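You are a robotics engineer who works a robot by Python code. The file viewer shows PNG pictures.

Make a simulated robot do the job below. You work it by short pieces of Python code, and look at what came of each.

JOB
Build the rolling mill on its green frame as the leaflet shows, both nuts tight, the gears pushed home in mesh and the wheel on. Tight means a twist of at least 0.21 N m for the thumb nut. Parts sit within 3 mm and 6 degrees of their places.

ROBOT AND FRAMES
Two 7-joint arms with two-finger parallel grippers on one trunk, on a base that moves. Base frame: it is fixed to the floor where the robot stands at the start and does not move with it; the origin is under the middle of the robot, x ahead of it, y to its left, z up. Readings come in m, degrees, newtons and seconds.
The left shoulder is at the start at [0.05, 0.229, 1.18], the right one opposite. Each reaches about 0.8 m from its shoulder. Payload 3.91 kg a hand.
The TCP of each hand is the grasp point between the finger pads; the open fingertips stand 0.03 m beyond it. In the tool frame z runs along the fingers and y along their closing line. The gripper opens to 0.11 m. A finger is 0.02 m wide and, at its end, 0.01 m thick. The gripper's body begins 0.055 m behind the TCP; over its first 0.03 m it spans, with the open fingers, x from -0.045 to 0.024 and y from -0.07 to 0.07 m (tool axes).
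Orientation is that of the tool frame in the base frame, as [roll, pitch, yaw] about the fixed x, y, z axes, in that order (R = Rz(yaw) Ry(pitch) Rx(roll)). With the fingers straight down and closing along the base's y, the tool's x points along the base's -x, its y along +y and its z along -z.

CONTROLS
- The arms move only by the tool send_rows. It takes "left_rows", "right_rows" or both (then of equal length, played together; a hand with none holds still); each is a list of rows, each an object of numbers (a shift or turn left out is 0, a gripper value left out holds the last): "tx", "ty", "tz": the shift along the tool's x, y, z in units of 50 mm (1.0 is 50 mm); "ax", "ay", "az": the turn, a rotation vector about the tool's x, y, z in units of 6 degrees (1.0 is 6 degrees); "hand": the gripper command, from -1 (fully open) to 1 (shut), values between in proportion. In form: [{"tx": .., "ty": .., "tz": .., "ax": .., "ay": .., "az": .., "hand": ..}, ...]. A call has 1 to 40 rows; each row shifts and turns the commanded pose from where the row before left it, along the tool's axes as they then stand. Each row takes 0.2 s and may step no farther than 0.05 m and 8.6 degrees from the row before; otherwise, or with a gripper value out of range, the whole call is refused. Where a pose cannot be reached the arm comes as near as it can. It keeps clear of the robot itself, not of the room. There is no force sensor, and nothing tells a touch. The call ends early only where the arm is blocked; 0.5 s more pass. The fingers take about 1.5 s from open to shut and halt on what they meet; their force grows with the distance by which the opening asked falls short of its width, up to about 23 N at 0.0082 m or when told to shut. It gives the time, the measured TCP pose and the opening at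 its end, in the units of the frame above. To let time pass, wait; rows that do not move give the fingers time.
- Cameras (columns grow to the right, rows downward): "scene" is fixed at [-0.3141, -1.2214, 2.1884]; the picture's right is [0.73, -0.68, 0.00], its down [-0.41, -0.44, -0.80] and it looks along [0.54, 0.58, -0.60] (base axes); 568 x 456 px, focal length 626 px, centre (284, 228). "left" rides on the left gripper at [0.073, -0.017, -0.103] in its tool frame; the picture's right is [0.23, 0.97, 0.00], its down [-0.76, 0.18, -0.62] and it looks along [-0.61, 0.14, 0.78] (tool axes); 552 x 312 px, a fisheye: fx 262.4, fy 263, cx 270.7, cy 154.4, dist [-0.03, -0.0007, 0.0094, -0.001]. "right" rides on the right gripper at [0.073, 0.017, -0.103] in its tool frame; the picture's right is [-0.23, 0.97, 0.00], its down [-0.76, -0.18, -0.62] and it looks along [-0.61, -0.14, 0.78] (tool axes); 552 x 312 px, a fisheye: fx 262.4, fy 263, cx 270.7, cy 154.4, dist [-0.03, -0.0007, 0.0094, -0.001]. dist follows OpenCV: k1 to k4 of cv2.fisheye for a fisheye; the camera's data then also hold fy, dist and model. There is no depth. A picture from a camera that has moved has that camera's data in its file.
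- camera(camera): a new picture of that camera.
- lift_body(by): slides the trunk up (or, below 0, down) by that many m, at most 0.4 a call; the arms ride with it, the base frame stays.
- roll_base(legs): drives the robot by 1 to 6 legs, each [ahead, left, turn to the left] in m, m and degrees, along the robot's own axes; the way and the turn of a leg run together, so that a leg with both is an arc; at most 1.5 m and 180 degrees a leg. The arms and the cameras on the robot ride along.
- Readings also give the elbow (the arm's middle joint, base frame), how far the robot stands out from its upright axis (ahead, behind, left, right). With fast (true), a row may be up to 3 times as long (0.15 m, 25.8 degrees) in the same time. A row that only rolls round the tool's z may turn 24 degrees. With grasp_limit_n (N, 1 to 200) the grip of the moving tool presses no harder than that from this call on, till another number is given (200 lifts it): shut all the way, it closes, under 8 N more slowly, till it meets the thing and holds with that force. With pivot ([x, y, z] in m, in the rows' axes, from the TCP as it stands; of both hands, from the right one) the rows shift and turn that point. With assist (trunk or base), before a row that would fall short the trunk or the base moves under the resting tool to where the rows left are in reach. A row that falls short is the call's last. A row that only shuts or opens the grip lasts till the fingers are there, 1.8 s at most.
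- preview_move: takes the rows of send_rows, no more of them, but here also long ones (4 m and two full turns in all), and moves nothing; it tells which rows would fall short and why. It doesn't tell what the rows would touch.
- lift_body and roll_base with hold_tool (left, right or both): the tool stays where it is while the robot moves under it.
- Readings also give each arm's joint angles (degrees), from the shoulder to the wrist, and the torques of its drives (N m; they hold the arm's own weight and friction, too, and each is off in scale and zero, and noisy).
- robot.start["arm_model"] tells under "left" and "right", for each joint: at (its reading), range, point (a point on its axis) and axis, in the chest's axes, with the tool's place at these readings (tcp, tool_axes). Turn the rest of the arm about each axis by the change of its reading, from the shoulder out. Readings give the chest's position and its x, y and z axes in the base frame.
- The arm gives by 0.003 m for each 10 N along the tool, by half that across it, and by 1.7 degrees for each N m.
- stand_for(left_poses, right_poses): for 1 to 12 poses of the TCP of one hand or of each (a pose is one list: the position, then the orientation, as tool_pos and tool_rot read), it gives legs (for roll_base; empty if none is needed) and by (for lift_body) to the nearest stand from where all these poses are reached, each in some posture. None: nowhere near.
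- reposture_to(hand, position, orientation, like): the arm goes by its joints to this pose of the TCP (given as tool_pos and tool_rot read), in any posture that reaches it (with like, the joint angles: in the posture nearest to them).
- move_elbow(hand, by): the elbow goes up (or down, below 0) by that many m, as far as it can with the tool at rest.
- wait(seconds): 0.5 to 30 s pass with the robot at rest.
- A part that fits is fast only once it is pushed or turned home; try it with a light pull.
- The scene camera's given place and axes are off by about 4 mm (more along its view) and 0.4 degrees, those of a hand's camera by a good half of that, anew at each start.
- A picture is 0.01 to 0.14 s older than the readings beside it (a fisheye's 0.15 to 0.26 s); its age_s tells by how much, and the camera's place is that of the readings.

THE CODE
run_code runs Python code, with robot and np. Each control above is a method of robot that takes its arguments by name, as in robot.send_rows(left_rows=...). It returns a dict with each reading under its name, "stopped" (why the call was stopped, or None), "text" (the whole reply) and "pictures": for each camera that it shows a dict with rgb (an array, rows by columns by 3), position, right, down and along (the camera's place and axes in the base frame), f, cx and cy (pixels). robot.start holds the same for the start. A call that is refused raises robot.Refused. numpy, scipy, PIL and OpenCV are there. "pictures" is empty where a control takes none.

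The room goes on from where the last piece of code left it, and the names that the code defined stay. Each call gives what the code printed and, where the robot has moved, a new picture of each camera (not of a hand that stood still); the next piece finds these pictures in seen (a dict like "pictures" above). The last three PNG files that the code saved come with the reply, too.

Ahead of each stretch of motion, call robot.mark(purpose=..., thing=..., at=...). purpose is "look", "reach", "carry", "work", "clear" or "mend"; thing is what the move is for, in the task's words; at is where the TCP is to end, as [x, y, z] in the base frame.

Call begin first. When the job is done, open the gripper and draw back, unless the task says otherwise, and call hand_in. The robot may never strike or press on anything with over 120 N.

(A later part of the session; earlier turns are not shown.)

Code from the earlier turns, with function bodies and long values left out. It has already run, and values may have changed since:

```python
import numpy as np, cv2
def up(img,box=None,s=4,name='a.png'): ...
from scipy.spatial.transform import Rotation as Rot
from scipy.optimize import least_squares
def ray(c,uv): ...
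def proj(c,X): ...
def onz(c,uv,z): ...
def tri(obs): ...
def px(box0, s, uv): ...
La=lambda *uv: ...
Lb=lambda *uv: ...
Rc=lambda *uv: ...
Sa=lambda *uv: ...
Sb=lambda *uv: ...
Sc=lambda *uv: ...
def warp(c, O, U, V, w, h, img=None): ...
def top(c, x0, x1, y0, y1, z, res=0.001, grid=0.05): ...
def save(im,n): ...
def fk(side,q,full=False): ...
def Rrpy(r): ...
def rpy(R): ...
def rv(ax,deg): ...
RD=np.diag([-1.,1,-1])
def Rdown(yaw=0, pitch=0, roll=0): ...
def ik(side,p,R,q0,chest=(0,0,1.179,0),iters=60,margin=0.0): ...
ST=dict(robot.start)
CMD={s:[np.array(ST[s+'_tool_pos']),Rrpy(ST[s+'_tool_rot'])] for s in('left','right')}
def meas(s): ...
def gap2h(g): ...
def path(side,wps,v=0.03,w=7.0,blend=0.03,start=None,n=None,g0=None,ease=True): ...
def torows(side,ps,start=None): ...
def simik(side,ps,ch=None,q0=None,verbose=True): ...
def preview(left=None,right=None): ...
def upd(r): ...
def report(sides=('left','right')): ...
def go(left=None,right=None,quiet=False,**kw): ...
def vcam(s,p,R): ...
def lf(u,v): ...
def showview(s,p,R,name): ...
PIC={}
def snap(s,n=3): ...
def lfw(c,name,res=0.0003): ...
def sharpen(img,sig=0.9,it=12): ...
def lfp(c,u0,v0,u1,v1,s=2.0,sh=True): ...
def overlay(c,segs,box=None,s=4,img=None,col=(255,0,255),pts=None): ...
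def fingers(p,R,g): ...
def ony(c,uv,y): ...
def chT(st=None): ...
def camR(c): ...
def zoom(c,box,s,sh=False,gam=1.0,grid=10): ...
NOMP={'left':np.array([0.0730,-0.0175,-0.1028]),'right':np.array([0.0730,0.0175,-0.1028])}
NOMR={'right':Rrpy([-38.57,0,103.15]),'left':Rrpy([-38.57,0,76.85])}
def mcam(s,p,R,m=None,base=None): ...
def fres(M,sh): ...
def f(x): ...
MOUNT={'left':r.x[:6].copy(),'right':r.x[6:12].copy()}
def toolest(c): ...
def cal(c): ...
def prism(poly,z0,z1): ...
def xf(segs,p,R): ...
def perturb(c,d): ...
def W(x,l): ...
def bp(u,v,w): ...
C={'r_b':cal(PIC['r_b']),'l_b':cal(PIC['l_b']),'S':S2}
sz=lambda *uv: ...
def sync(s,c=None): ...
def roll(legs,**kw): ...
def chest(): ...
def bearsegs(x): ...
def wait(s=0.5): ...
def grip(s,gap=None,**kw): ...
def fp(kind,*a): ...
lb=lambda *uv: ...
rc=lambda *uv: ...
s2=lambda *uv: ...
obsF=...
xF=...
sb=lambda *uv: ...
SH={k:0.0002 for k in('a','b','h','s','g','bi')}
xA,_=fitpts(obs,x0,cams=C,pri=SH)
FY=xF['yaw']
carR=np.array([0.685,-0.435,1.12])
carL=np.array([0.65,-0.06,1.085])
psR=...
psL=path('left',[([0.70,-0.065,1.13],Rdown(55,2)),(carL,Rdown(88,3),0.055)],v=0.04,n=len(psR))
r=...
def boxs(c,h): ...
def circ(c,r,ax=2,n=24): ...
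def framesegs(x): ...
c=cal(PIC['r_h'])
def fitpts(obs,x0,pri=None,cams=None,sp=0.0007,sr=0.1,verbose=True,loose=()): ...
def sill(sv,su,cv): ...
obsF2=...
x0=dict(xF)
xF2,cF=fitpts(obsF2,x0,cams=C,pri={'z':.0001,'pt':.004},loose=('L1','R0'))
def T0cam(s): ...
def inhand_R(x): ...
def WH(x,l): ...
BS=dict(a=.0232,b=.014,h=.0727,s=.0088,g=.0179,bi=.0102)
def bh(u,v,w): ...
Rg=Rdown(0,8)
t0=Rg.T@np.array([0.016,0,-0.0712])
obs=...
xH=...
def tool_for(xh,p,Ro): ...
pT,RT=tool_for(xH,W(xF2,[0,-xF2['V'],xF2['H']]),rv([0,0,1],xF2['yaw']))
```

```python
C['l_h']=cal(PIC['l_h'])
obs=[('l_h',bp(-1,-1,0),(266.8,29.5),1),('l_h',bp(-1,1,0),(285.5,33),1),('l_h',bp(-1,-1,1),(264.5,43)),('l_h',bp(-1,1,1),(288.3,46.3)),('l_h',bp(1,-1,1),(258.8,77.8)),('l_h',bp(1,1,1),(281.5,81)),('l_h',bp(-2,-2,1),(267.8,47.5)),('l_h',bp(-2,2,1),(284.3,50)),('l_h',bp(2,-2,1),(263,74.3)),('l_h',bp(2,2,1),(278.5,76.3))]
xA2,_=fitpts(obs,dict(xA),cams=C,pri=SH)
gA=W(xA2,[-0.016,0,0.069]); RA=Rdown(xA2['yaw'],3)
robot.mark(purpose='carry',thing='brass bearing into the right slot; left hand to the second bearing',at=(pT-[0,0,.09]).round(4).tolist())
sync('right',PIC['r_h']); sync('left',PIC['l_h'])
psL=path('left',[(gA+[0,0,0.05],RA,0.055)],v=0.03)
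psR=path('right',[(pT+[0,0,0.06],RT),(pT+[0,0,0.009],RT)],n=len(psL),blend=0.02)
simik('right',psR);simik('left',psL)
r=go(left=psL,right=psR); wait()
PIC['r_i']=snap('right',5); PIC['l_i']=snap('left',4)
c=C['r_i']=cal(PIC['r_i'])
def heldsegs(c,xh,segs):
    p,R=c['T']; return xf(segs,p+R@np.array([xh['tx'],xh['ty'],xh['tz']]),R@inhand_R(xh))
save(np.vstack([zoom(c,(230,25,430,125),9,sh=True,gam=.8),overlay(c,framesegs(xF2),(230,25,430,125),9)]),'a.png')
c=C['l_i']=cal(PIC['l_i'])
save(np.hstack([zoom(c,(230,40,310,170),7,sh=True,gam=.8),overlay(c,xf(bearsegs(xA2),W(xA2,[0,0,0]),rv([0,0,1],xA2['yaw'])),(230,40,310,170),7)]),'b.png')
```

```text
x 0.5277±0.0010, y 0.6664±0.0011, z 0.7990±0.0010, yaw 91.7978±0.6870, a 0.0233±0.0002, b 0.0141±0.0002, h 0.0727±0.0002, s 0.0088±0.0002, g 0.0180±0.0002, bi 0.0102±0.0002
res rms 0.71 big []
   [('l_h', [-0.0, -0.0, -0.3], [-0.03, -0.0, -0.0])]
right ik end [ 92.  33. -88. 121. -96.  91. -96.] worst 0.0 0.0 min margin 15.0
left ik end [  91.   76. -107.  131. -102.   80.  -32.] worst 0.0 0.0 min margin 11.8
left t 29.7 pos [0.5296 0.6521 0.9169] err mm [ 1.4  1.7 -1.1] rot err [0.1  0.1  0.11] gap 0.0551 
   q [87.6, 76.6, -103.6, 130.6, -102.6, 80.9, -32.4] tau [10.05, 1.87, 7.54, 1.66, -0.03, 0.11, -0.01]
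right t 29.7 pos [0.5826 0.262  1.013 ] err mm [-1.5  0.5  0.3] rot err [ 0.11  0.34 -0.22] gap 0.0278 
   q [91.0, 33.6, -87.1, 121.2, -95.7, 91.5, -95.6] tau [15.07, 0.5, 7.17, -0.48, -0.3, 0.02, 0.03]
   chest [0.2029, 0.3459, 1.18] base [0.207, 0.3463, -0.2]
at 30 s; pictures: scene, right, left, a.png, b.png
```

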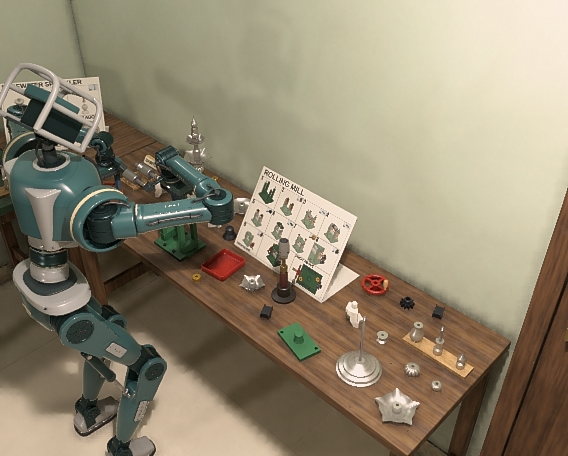

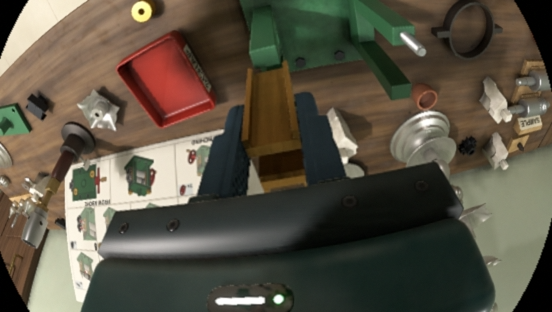

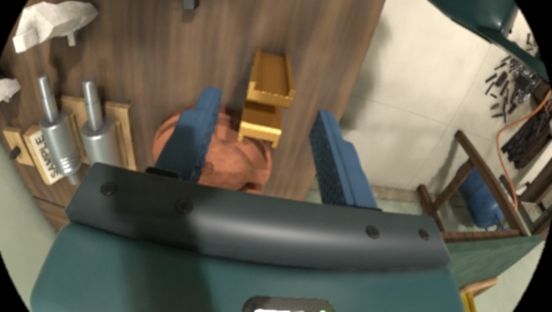

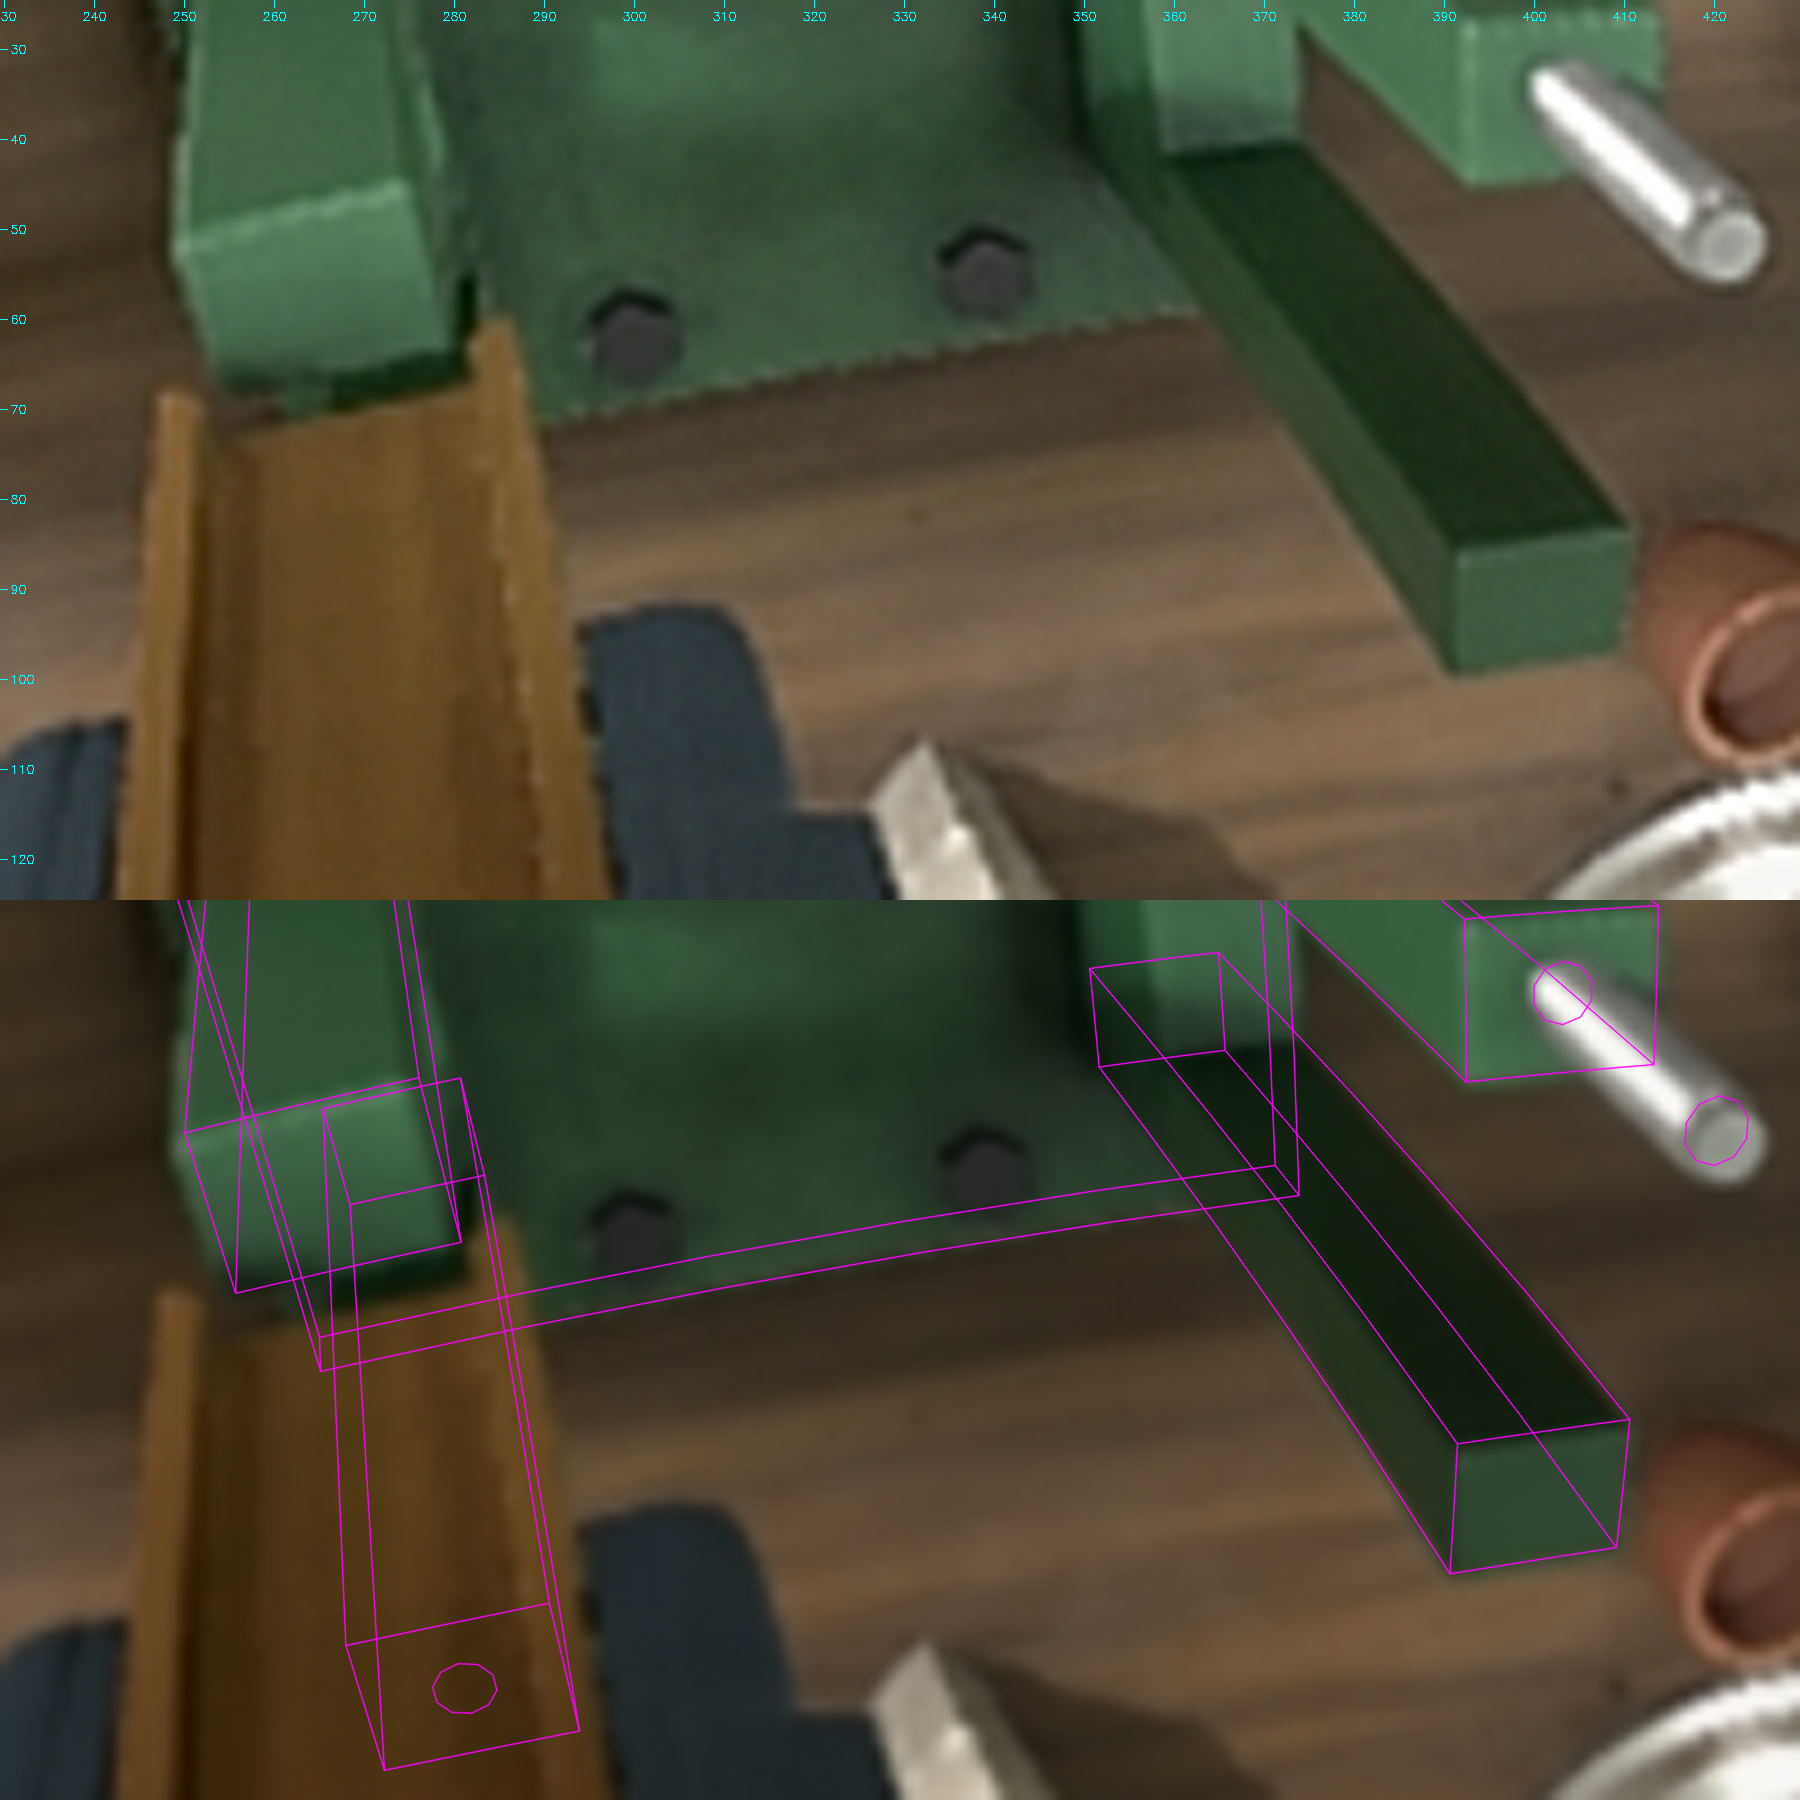

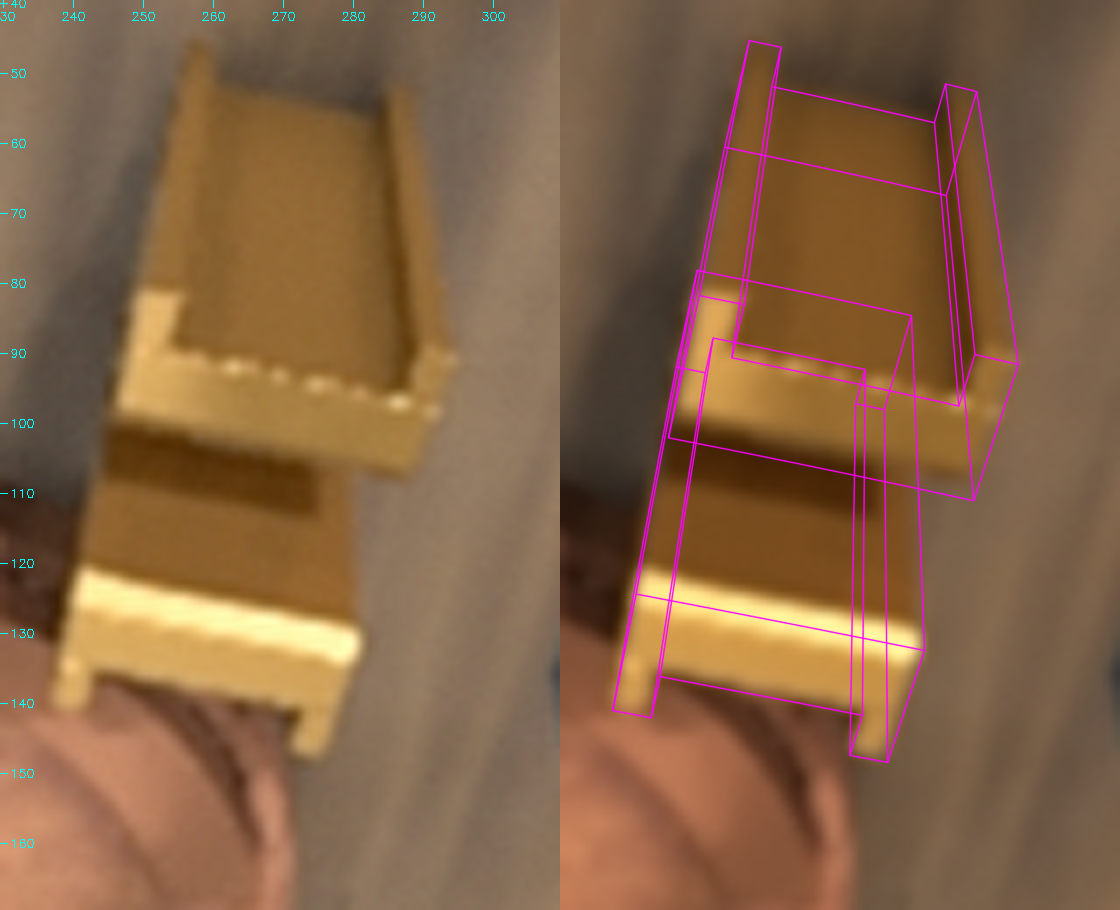

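```python
obsF3=obsF2+[('r_i',fp('post',-1,-1,-1,-1),(248.6,51.3)),('r_i',fp('post',-1,-1,-1,1),(275,44.6)),('r_i',fp('post',-1,-1,1,1),(280,63.3)),('r_i',fp('post',-1,-1,1,-1),(253.7,69),1),
('r_i',fp('post',1,1,-1,-1),(391,85.6)),('r_i',fp('post',1,1,-1,1),(411,82.7)),('r_i',fp('post',1,1,1,1),(409.5,96.8)),('r_i',fp('post',1,1,1,-1),(390.5,100)),
('r_i',fp('post',-1,1,-1,-1),(391.6,27.3)),('r_i',fp('post',-1,1,-1,1),(414.2,25.8),1),('r_i',fp('post',-1,1,1,-1),(392,45.4)),('r_i',fp('stud',-1),(421.6,51.9)),
('r_i',sill(1,1,-1),(358.5,41.9)),('r_i',sill(1,1,1),(374,39.9))]
xF3,cF=fitpts(obsF3,dict(xF2),cams=C,pri={'z':.0001,'pt':.004},loose=('L1','R0'))
def toolfromcam(s,c):
    m=MOUNT[s]; R=camR(c)@(Rot.from_rotvec(m[3:]).as_matrix()@NOMR[s]).T
    return np.array(c['position'])-R@(NOMP[s]+m[:3]),R
def inframe(xf_,p,R=None):
    Rz=rv([0,0,1],xf_['yaw']); q=Rz.T@(p-W(xf_,[0,0,0]))
    return (q if R is None else (q,np.degrees(Rot.from_matrix(Rz.T@R).as_rotvec())))
p,R=toolfromcam('right',cF['r_i'])
print('bearing bottom in frame',inframe(xF3,p+R@np.array([xH['tx'],xH['ty'],xH['tz']]),R@inhand_R(xH)))
c=cF['r_i']; c['T']=(p,R)
save(overlay(c,framesegs(xF3)+heldsegs(c,xH,bearsegs(BS)),(230,25,310,105),14),'a.png')
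```

```text
x 0.5965±0.0010, y 0.3145±0.0007, z 0.7985±0.0001, yaw 3.3680±0.1417, pa 0.0589±0.0007, pb 0.0728±0.0007, pt 0.0131±0.0023, U 0.0262±0.0002, V 0.0529±0.0004, pu 0.0076±0.0001, pv 0.0095±0.0001, H 0.1366±0.0017, Hs 0.1648±0.0016, hs 0.0451±0.0026
res rms 0.59 big []
   [('L1', [1.3, 0.4, 0.5], [0.08, -0.01, -0.2]), ('R0', [3.3, 2.6, 0.4], [0.05, -0.05, -0.06]), ('S', [-0.3, 0.5, 0.8], [0.19, -0.07, 0.13]), ('r_h', [-0.1, -0.3, -0.2], [-0.07, 0.05, 0.01]), ('r_i', [-0.0, 0.2, -0.4], [0.0, -0.02, 0.0])]
bearing bottom in frame (array([-0.00072393, -0.05249312,  0.1437047 ]), array([ 0.0550253 ,  0.35411333, -0.23491865]))
at 30 s; pictures: a.png
```

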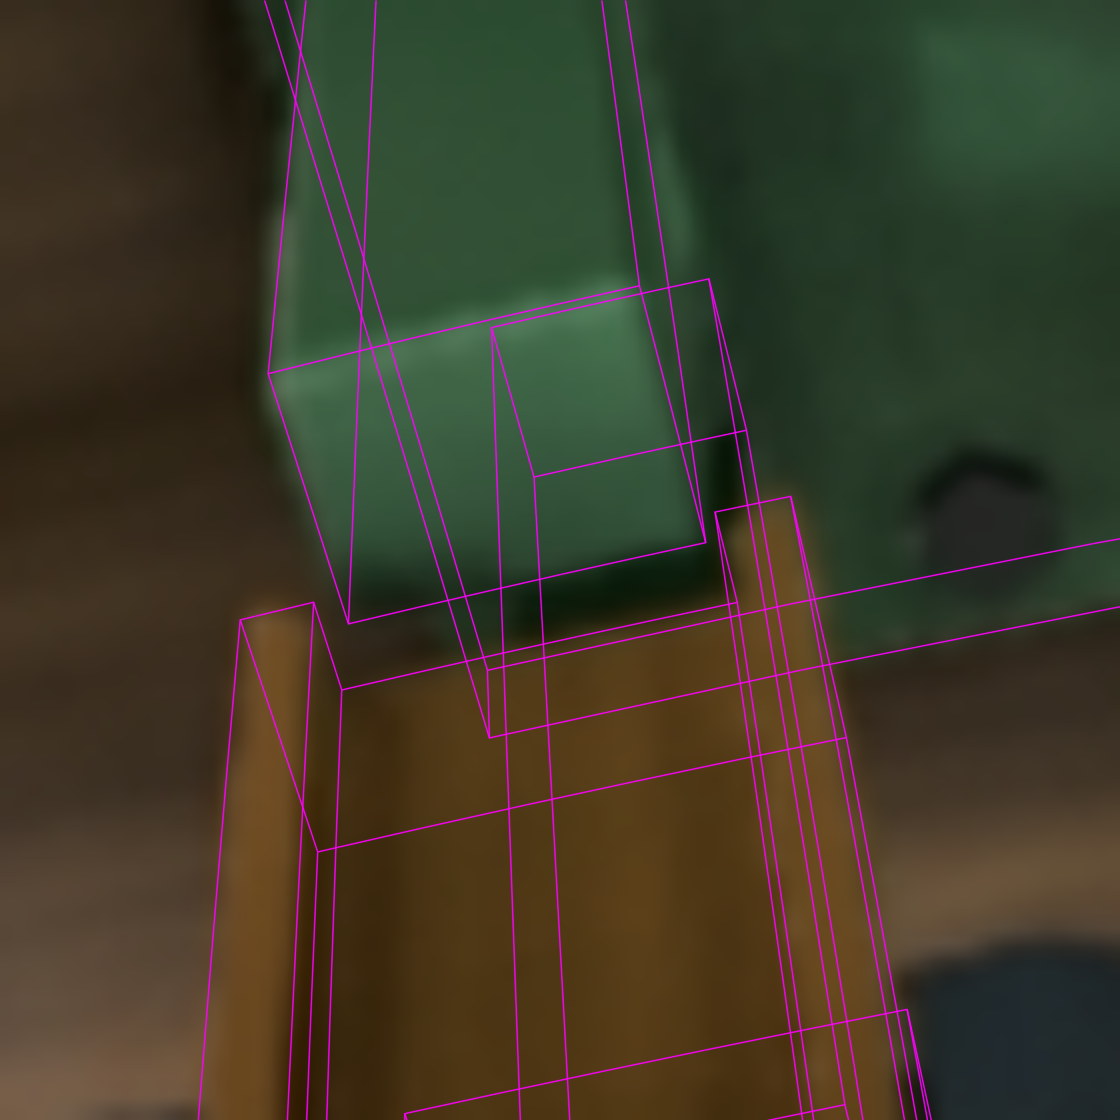

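```python
CMD['right']=[p,R]
RF=rv([0,0,1],xF3['yaw'])
def slotpose(xh,sv,z,xf_=None):
    xf_=xF3 if xf_ is None else xf_
    return tool_for(xh,W(xf_,[0,sv*xf_['V'],z]),rv([0,0,1],xf_['yaw']))
p1,R1=slotpose(xH,-1,xF3['H']+0.004); p2,R2=slotpose(xH,-1,xF3['H']-0.016)
ps=path('right',[(p1,R1),(p2,R2)],v=0.005,blend=0.002)
r=go(right=ps); PIC['r_j']=snap('right',3)
save(np.hstack([zoom(PIC['r_i'],(225,25,325,195),6,gam=.8),zoom(PIC['r_j'],(225,25,325,195),6,gam=.8)]),'a.png')
```

```text
right t 31.9 pos [0.5834 0.2614 0.989 ] err mm [ 0.3  0.4 -1. ] rot err [0.02 0.03 0.15] gap 0.0278 
   q [88.6, 33.7, -89.2, 121.3, -99.5, 89.6, -95.9] tau [14.0, -0.28, 7.13, -0.64, -0.63, -0.15, 0.03]
   chest [0.2027, 0.3459, 1.18] base [0.207, 0.3463, -0.2]
at 32 s; pictures: scene, right, a.png
```

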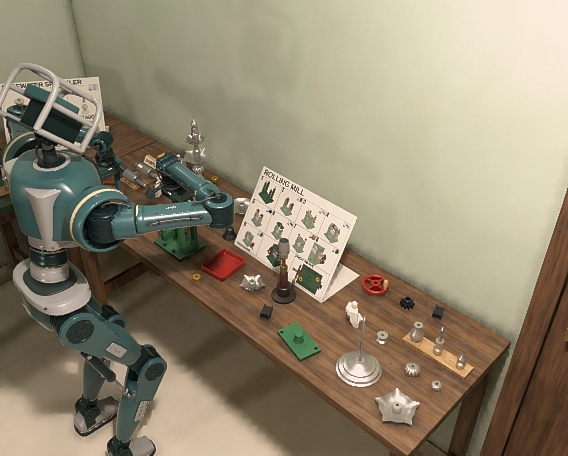

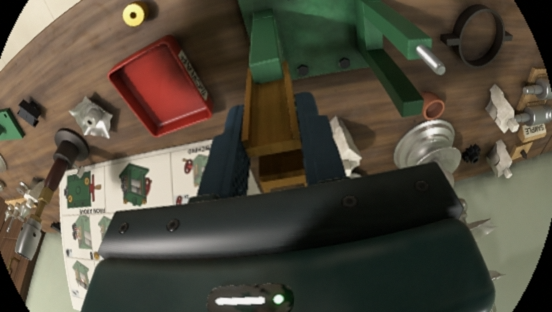

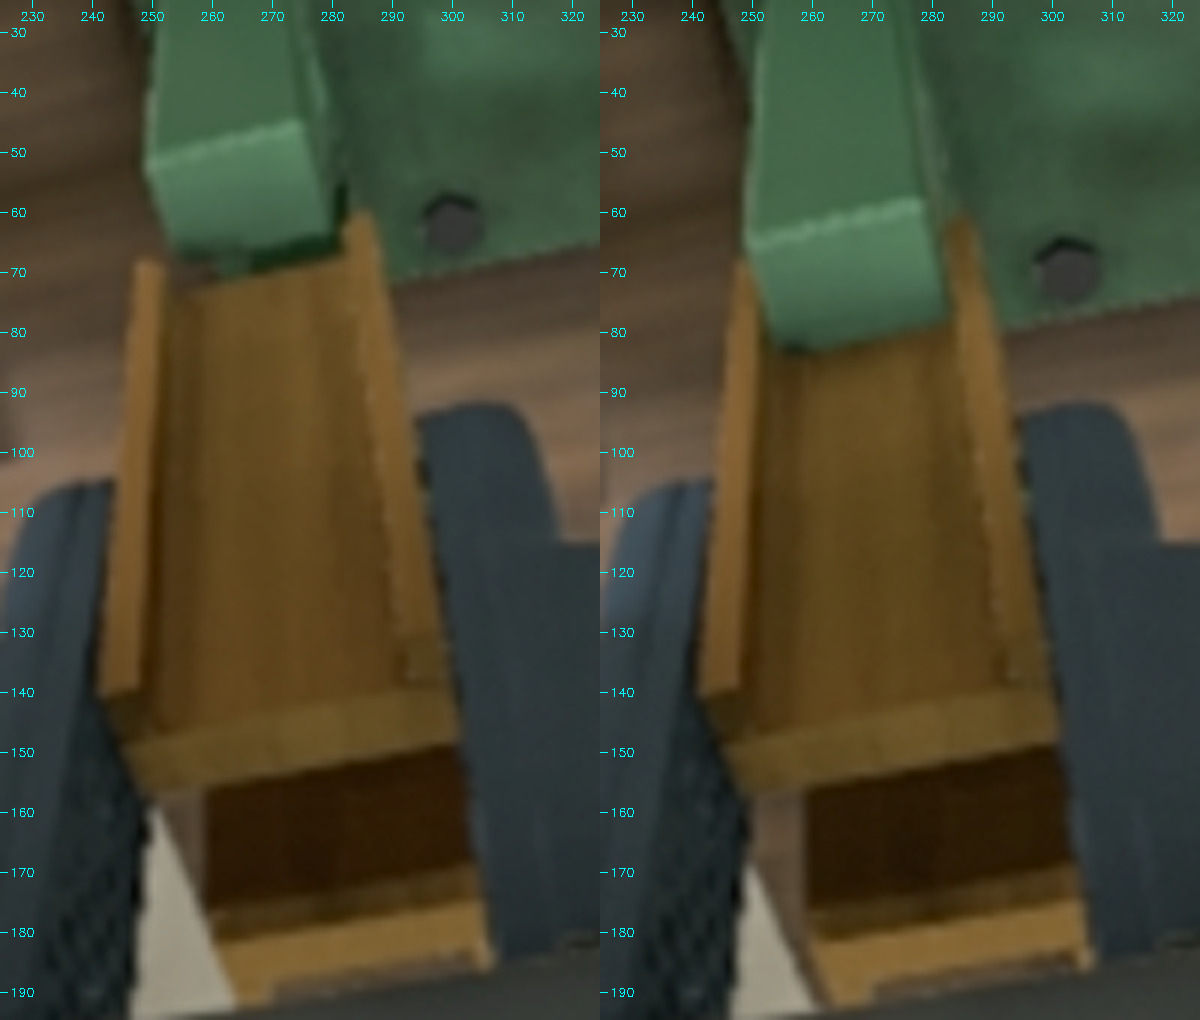

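```python
obs=[('l_i',bp(-1,-1,0),(256.3,45.3)),('l_i',bp(-1,1,0),(288.8,52.2)),('l_i',bp(-1,-1,1),(249.3,80.6)),('l_i',bp(-1,1,1),(295,90.3)),('l_i',bp(1,-1,1),(236.6,140.6)),('l_i',bp(1,1,1),(276,148.3)),('l_i',bp(-2,-2,1),(254.3,89.3)),('l_i',bp(-2,2,1),(287,96.3)),('l_i',bp(2,-2,1),(243,135.5)),('l_i',bp(2,2,1),(272.3,141))]
xA3,cA=fitpts(obs,dict(xA2),cams=C,pri=SH)
CMD['left']=list(toolfromcam('left',cA['l_i']))
gA=W(xA3,[-0.016,0,0.070]); RA=Rdown(xA3['yaw'],3)
p3,R3=slotpose(xH,-1,0.052); p4,R4=slotpose(xH,-1,0.0435)
psR=path('right',[(p3,R3)],v=0.012,ease=False); psR+=path('right',[(p4,R4)],start=psR[-1][:2],v=0.003,ease=False)
psL=path('left',[(gA,RA,0.045)],n=len(psR))
r=go(left=psL,right=psR); wait(); report(('right',)); PIC['r_k']=snap('right',4); PIC['l_k']=snap('left',2)
c=cal(PIC['r_k'])
save(np.hstack([zoom(PIC['r_k'],(225,45,325,195),7,gam=.7),overlay(c,framesegs(xF3)+heldsegs(c,xH,bearsegs(BS)),(225,45,325,195),7)]),'a.png')
```

```text
x 0.5280±0.0008, y 0.6657±0.0009, z 0.7991±0.0008, yaw 91.5277±0.3430, a 0.0234±0.0002, b 0.0141±0.0001, h 0.0727±0.0002, s 0.0088±0.0002, g 0.0181±0.0002, bi 0.0102±0.0001
res rms 0.49 big []
   [('l_i', [-0.0, 0.0, -0.0], [-0.05, 0.01, 0.0])]
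left t 34.3 pos [0.5286 0.6493 0.8703] err mm [ 0.2 -0.4  1.2] rot err [0.1  0.1  0.08] gap 0.0457 
   q [85.3, 73.6, -110.9, 127.6, -108.7, 73.6, -30.5] tau [10.76, 2.12, 7.24, 2.31, 0.03, 0.23, 0.05]
right t 34.3 pos [0.5833 0.2594 0.9137] err mm [ 0.2 -1.6  0.9] rot err [-0.06 -0.27  0.34] gap 0.0278 
   q [81.9, 33.2, -96.6, 119.5, -110.2, 82.8, -95.2] tau [11.73, 0.56, 5.42, 0.95, -0.23, -0.26, 0.11]
   chest [0.2039, 0.3453, 1.1785] base [0.207, 0.3463, -0.2]
right t 34.8 pos [0.5833 0.2594 0.9137] err mm [ 0.2 -1.6  0.9] rot err [-0.06 -0.37  0.34] gap 0.0278 
   q [81.9, 33.2, -96.6, 119.6, -110.3, 82.8, -95.2] tau [11.76, 0.84, 5.37, 1.22, -0.1, -0.18, 0.05]
   chest [0.2039, 0.3453, 1.1785] base [0.207, 0.3463, -0.2]
at 35 s; pictures: scene, right, left, a.png
```

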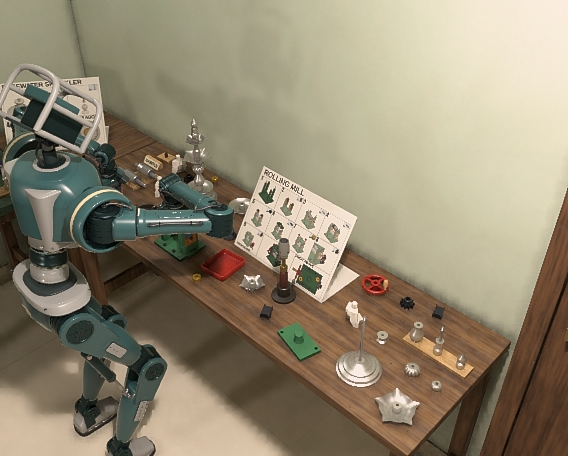

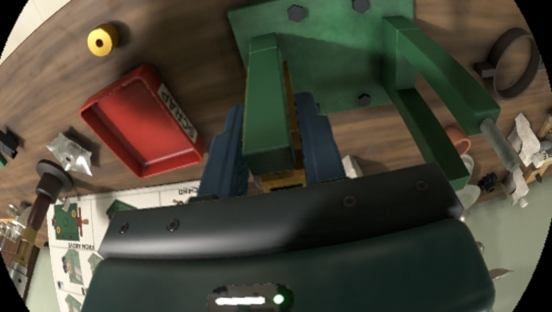

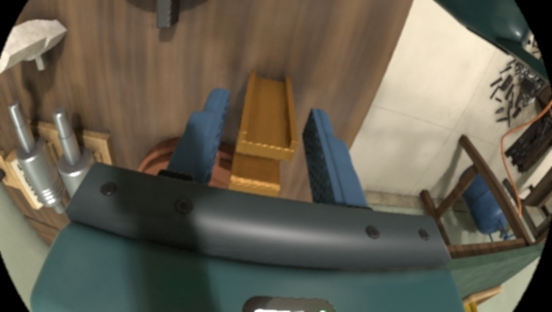

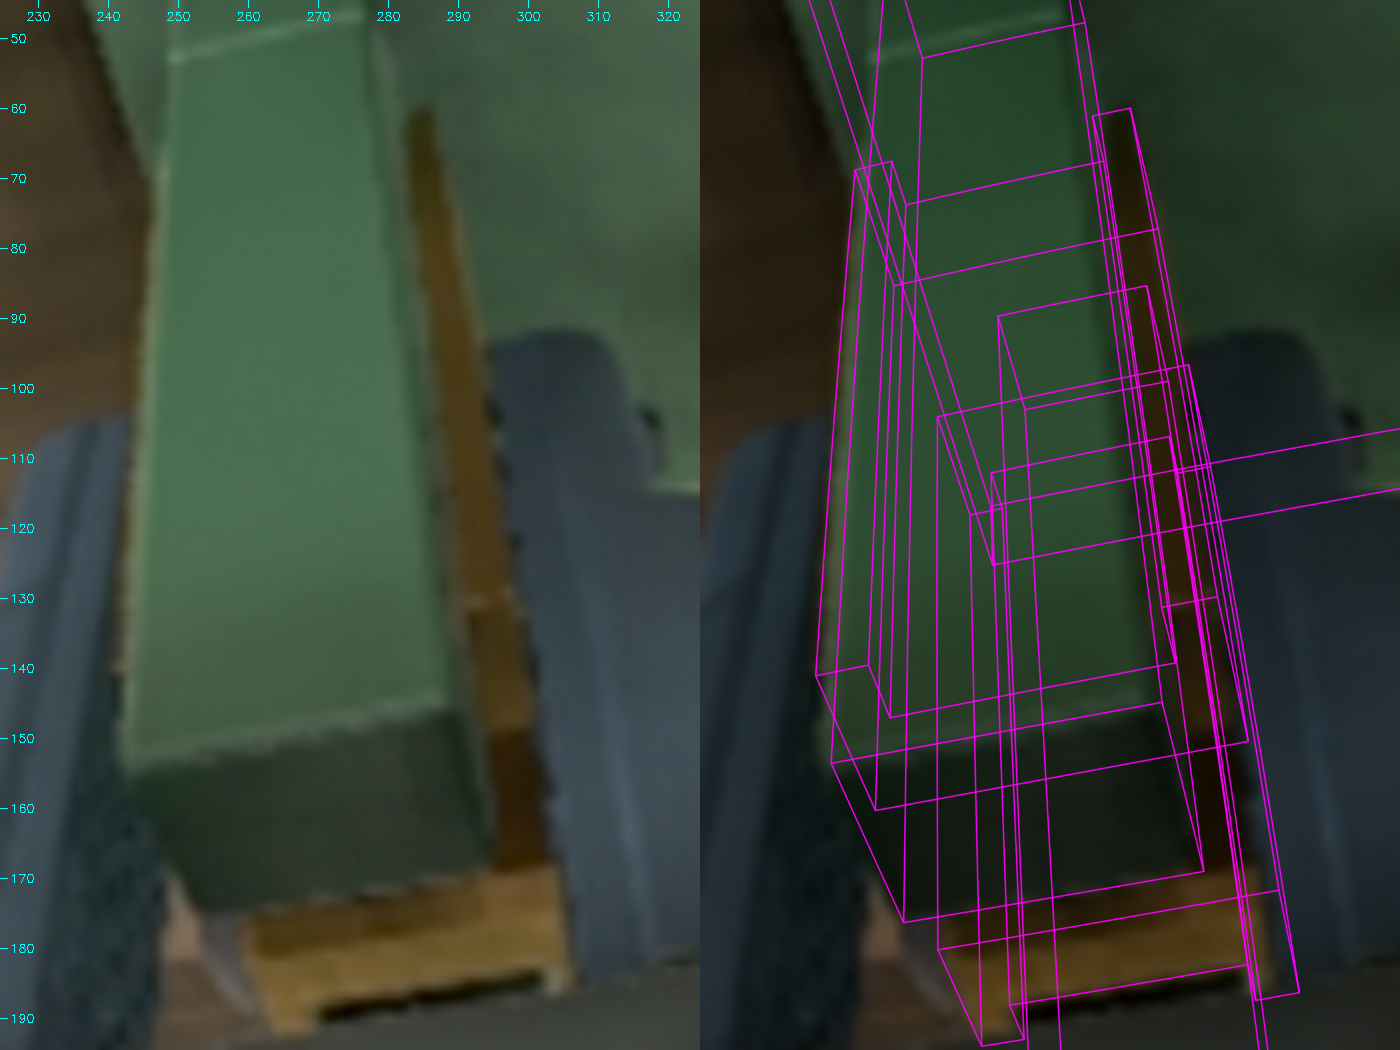

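```python
robot.mark(purpose='work',thing='press the right bearing home; left hand grips the second bearing',at=(CMD['right'][0]-[0,0,.0025]).round(4).tolist())
psR=path('right',[(CMD['right'][0]-[0,0,0.0025],None)],n=4)
psL=[(CMD['left'][0],CMD['left'][1],1.0)]*4
r=go(left=psL,right=psR); wait(); report(); PIC['r_l']=snap('right',4); PIC['l_l']=snap('left',4)
def shift(c1,c2,box):
    x0,y0,x1,y1=box
    a=cv2.cvtColor(c1['rgb'],cv2.COLOR_RGB2GRAY).astype(np.float32); b=cv2.cvtColor(c2['rgb'],cv2.COLOR_RGB2GRAY).astype(np.float32)
    M=np.array([[1,0,x0],[0,1,y0]],np.float32)
    cc,M=cv2.findTransformECC(a[y0:y1,x0:x1].copy(),b,M,cv2.MOTION_TRANSLATION,(3,100,1e-6),None,3)
    return (M[:,2]-[x0,y0]).round(2),round(cc,3)
print('stud',shift(PIC['r_k'],PIC['r_l'],(465,105,525,175)),'post top',shift(PIC['r_k'],PIC['r_l'],(238,140,300,160)),'bearing',shift(PIC['r_k'],PIC['r_l'],(258,172,305,188)))
c=cal(PIC['r_k']); X=W(xF3,[-.026,.053,.15]); print('2.5mm would be',proj(c,X+[0,0,.0025])-proj(c,X))
```

```text
left t 36.2 pos [0.5287 0.6493 0.8705] err mm [ 0.3 -0.4  1.4] rot err [0.1  0.   0.07] gap 0.0278 
   q [85.3, 73.6, -110.9, 127.6, -108.8, 73.6, -30.5] tau [9.8, 2.26, 6.54, 2.14, 0.18, 0.14, 0.04]
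right t 36.2 pos [0.5834 0.2596 0.9137] err mm [ 0.3 -1.4  3.4] rot err [-0.16 -0.28  0.32] gap 0.0278 
   q [81.9, 33.1, -96.6, 119.4, -110.2, 82.9, -95.2] tau [9.95, -0.4, 4.15, 0.12, -0.28, -0.59, 0.09]
   chest [0.2036, 0.3453, 1.1786] base [0.207, 0.3464, -0.2]
left t 36.7 pos [0.5286 0.6493 0.8705] err mm [ 0.2 -0.4  1.4] rot err [0.1  0.   0.07] gap 0.0278 
   q [85.3, 73.6, -110.9, 127.6, -108.8, 73.6, -30.5] tau [10.24, 2.06, 6.77, 2.75, 0.34, 0.36, 0.11]
right t 36.7 pos [0.5835 0.2596 0.9137] err mm [ 0.4 -1.4  3.4] rot err [-0.27 -0.08  0.31] gap 0.0278 
   q [81.9, 33.1, -96.6, 119.3, -110.1, 82.9, -95.3] tau [10.55, -0.01, 4.5, 0.34, -0.29, -0.61, 0.06]
   chest [0.2036, 0.3452, 1.1785] base [0.207, 0.3463, -0.2]
stud (array([0.39, 0.36]), 0.996) post top (array([-0.72, -0.28]), 0.99) bearing (array([-0.21, -0.15]), 0.989)
2.5mm would be [2.68132866 3.97275253]
at 37 s; pictures: scene, left
```

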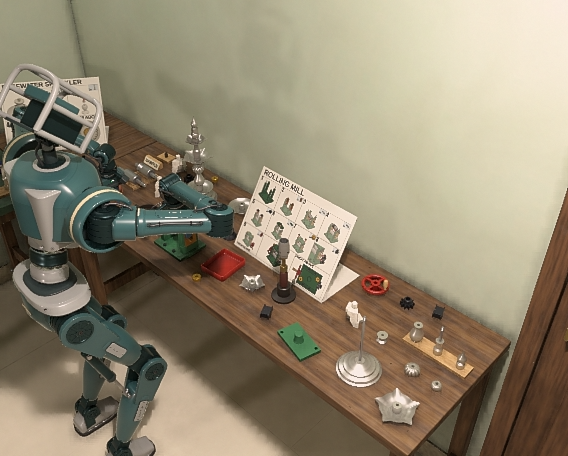

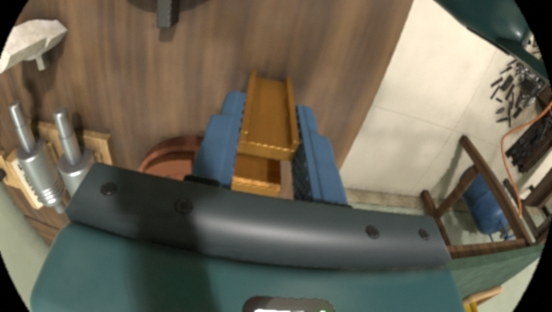

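```python
robot.mark(purpose='clear',thing='right bearing',at=[0.56,0.04,1.08])
pr=CMD['right'][0]+[0,0,0.0035]
r=go(right=path('right',[(pr,None,0.048)],n=3),quiet=True)
Rg=Rdown(0,3); t0=Rg.T@np.array([0.016,0,-0.0712])
xHL=dict(tx=t0[0],ty=0,tz=t0[2],rx=0,ry=3,rz=0)
pH,RH=slotpose(xHL,1,xF3['H']+0.042)
robot.mark(purpose='carry',thing='second brass bearing to the left slot',at=slotpose(xHL,1,0.045)[0].round(4).tolist())
psR=path('right',[(pr+[0,0,0.11],None),([0.56,0.04,1.08],Rdown(20,8),0.055)],v=0.03,blend=0.03)
psL=path('left',[(CMD['left'][0]+[0,0,0.07],None),([0.55,0.55,1.05],Rdown(55,3)),(pH+[0,0,0.004],RH)],v=0.03,blend=0.04)
print(len(psR),len(psL)); simik('right',psR); simik('left',psL)
print('min dist',min(np.linalg.norm(psL[i][0]-psR[min(i,len(psR)-1)][0]) for i in range(len(psL))))
r=go(left=psL,right=psR); wait()
PIC['r_m']=snap('right',4); PIC['l_m']=snap('left',4)
c=C['l_m']=cal(PIC['l_m'])
save(np.hstack([zoom(c,(130,0,320,200),5,sh=True,gam=.8),overlay(c,framesegs(xF3)+heldsegs(c,xHL,bearsegs(BS)),(130,0,320,200),5)]),'a.png')
```

```text
14 17
right ik end [  97.   77.  -79.  127.  -82.   97. -150.] worst 0.0 0.0 min margin 14.6
left ik end [102.  21. -90. 110. -81.  90. -87.] worst 0.0 0.0 min margin 11.2
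min dist 0.32794700000476507
left t 41.8 pos [0.5772 0.3661 1.0536] err mm [-0.2 -0.2  1.3] rot err [-0.21  0.09  0.12] gap 0.0278 
   q [100.7, 21.0, -89.4, 110.6, -82.1, 90.5, -86.5] tau [20.39, 0.83, 10.36, -1.46, -0.22, 0.19, 0.13]
right t 41.8 pos [0.5609 0.0407 1.0803] err mm [0.9 0.7 0.3] rot err [ 0.01 -0.32  0.09] gap 0.055 
   q [94.6, 77.5, -76.3, 127.2, -82.4, 96.7, -149.9] tau [7.67, 0.16, 5.58, -1.16, -0.13, -0.14, 0.04]
   chest [0.2048, 0.3463, 1.1806] base [0.207, 0.3464, -0.2]
at 42 s; pictures: scene, right, left, a.png
```

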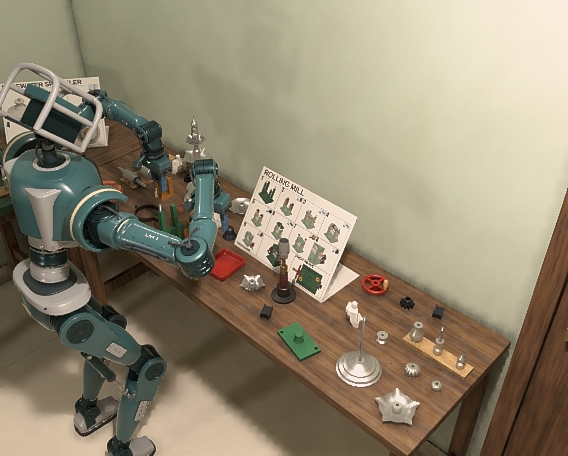

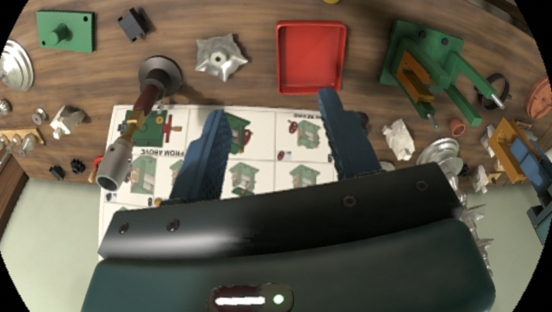

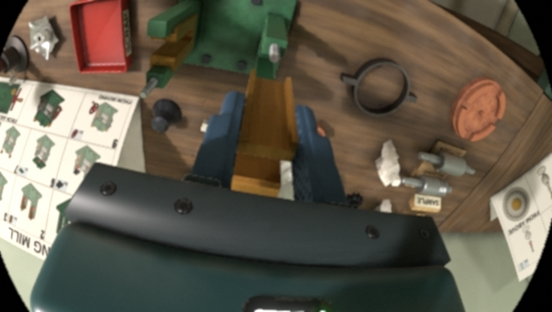

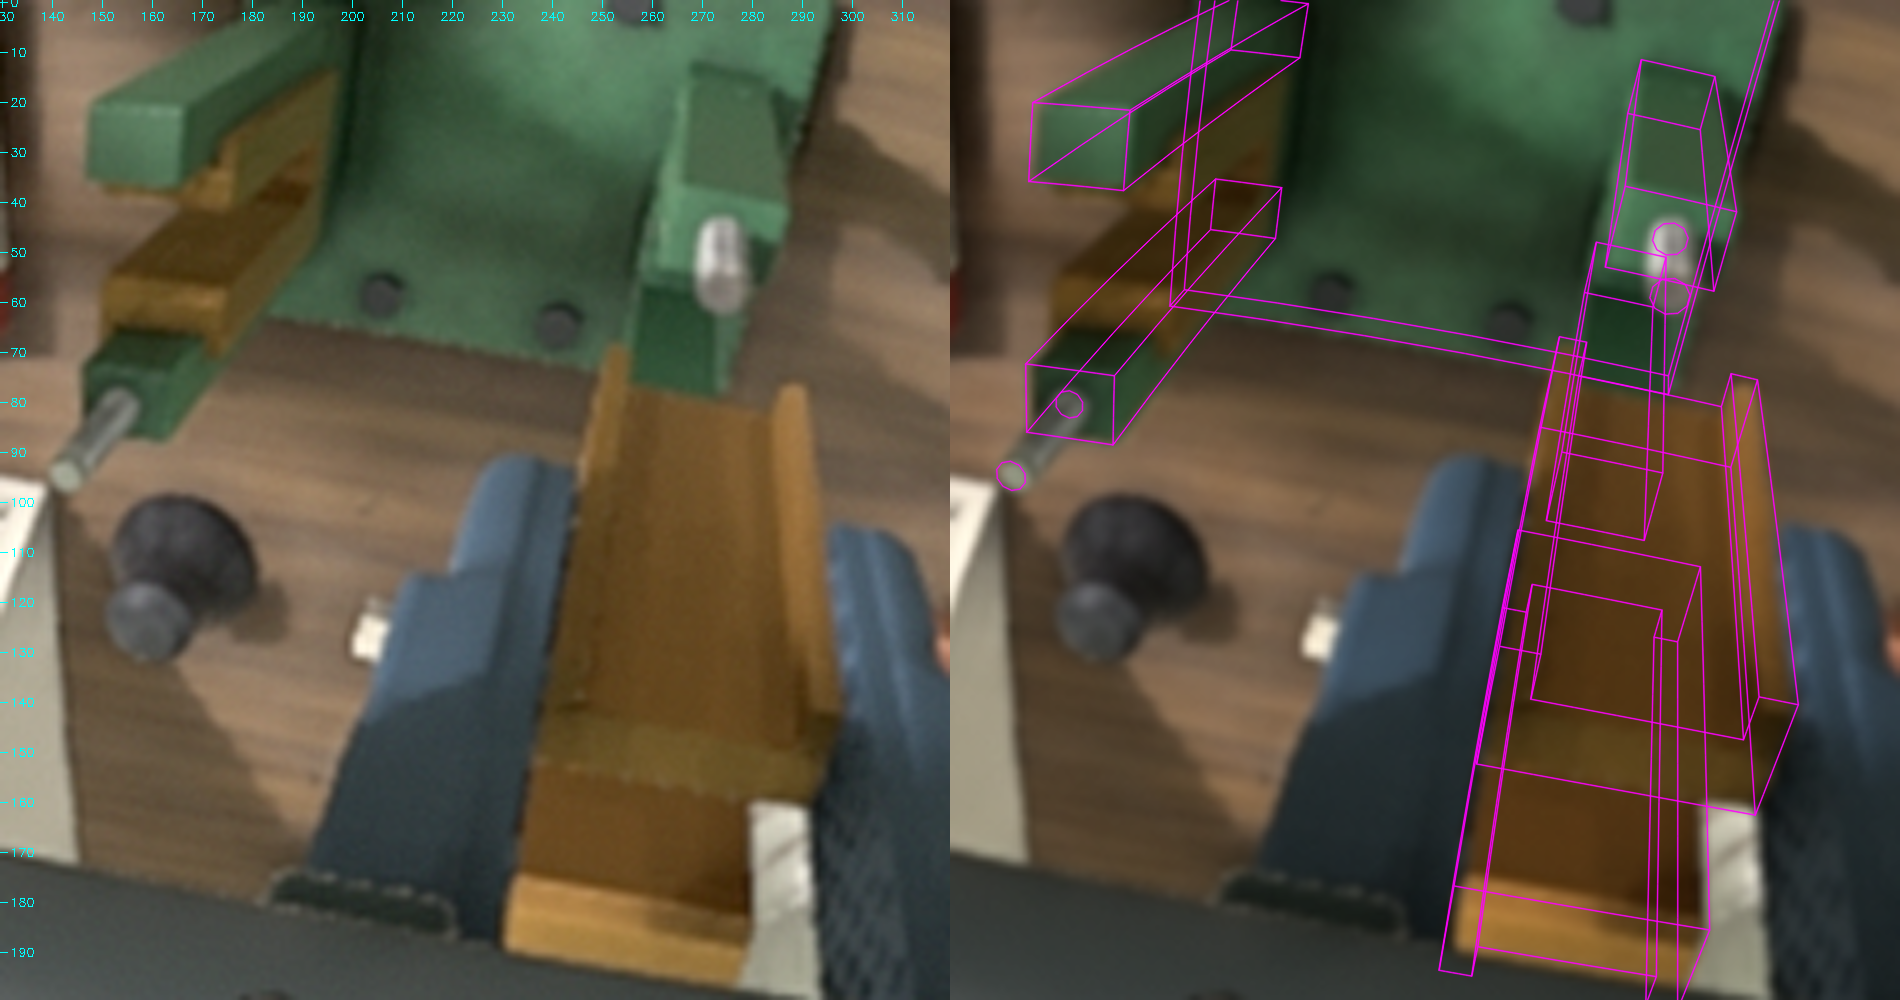

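```python
save(np.hstack([zoom(c,(235,25,305,100),12,sh=True,gam=.8),zoom(c,(135,10,205,85+0),12,sh=True,gam=.8)]),'a.png')
save(np.hstack([zoom(c,(225,125,305,200),11,sh=True,gam=.6),zoom(c,(130,55,190,130),11,sh=True,gam=.7)]),'b.png')
```

```text
at 42 s; pictures: a.png, b.png
```

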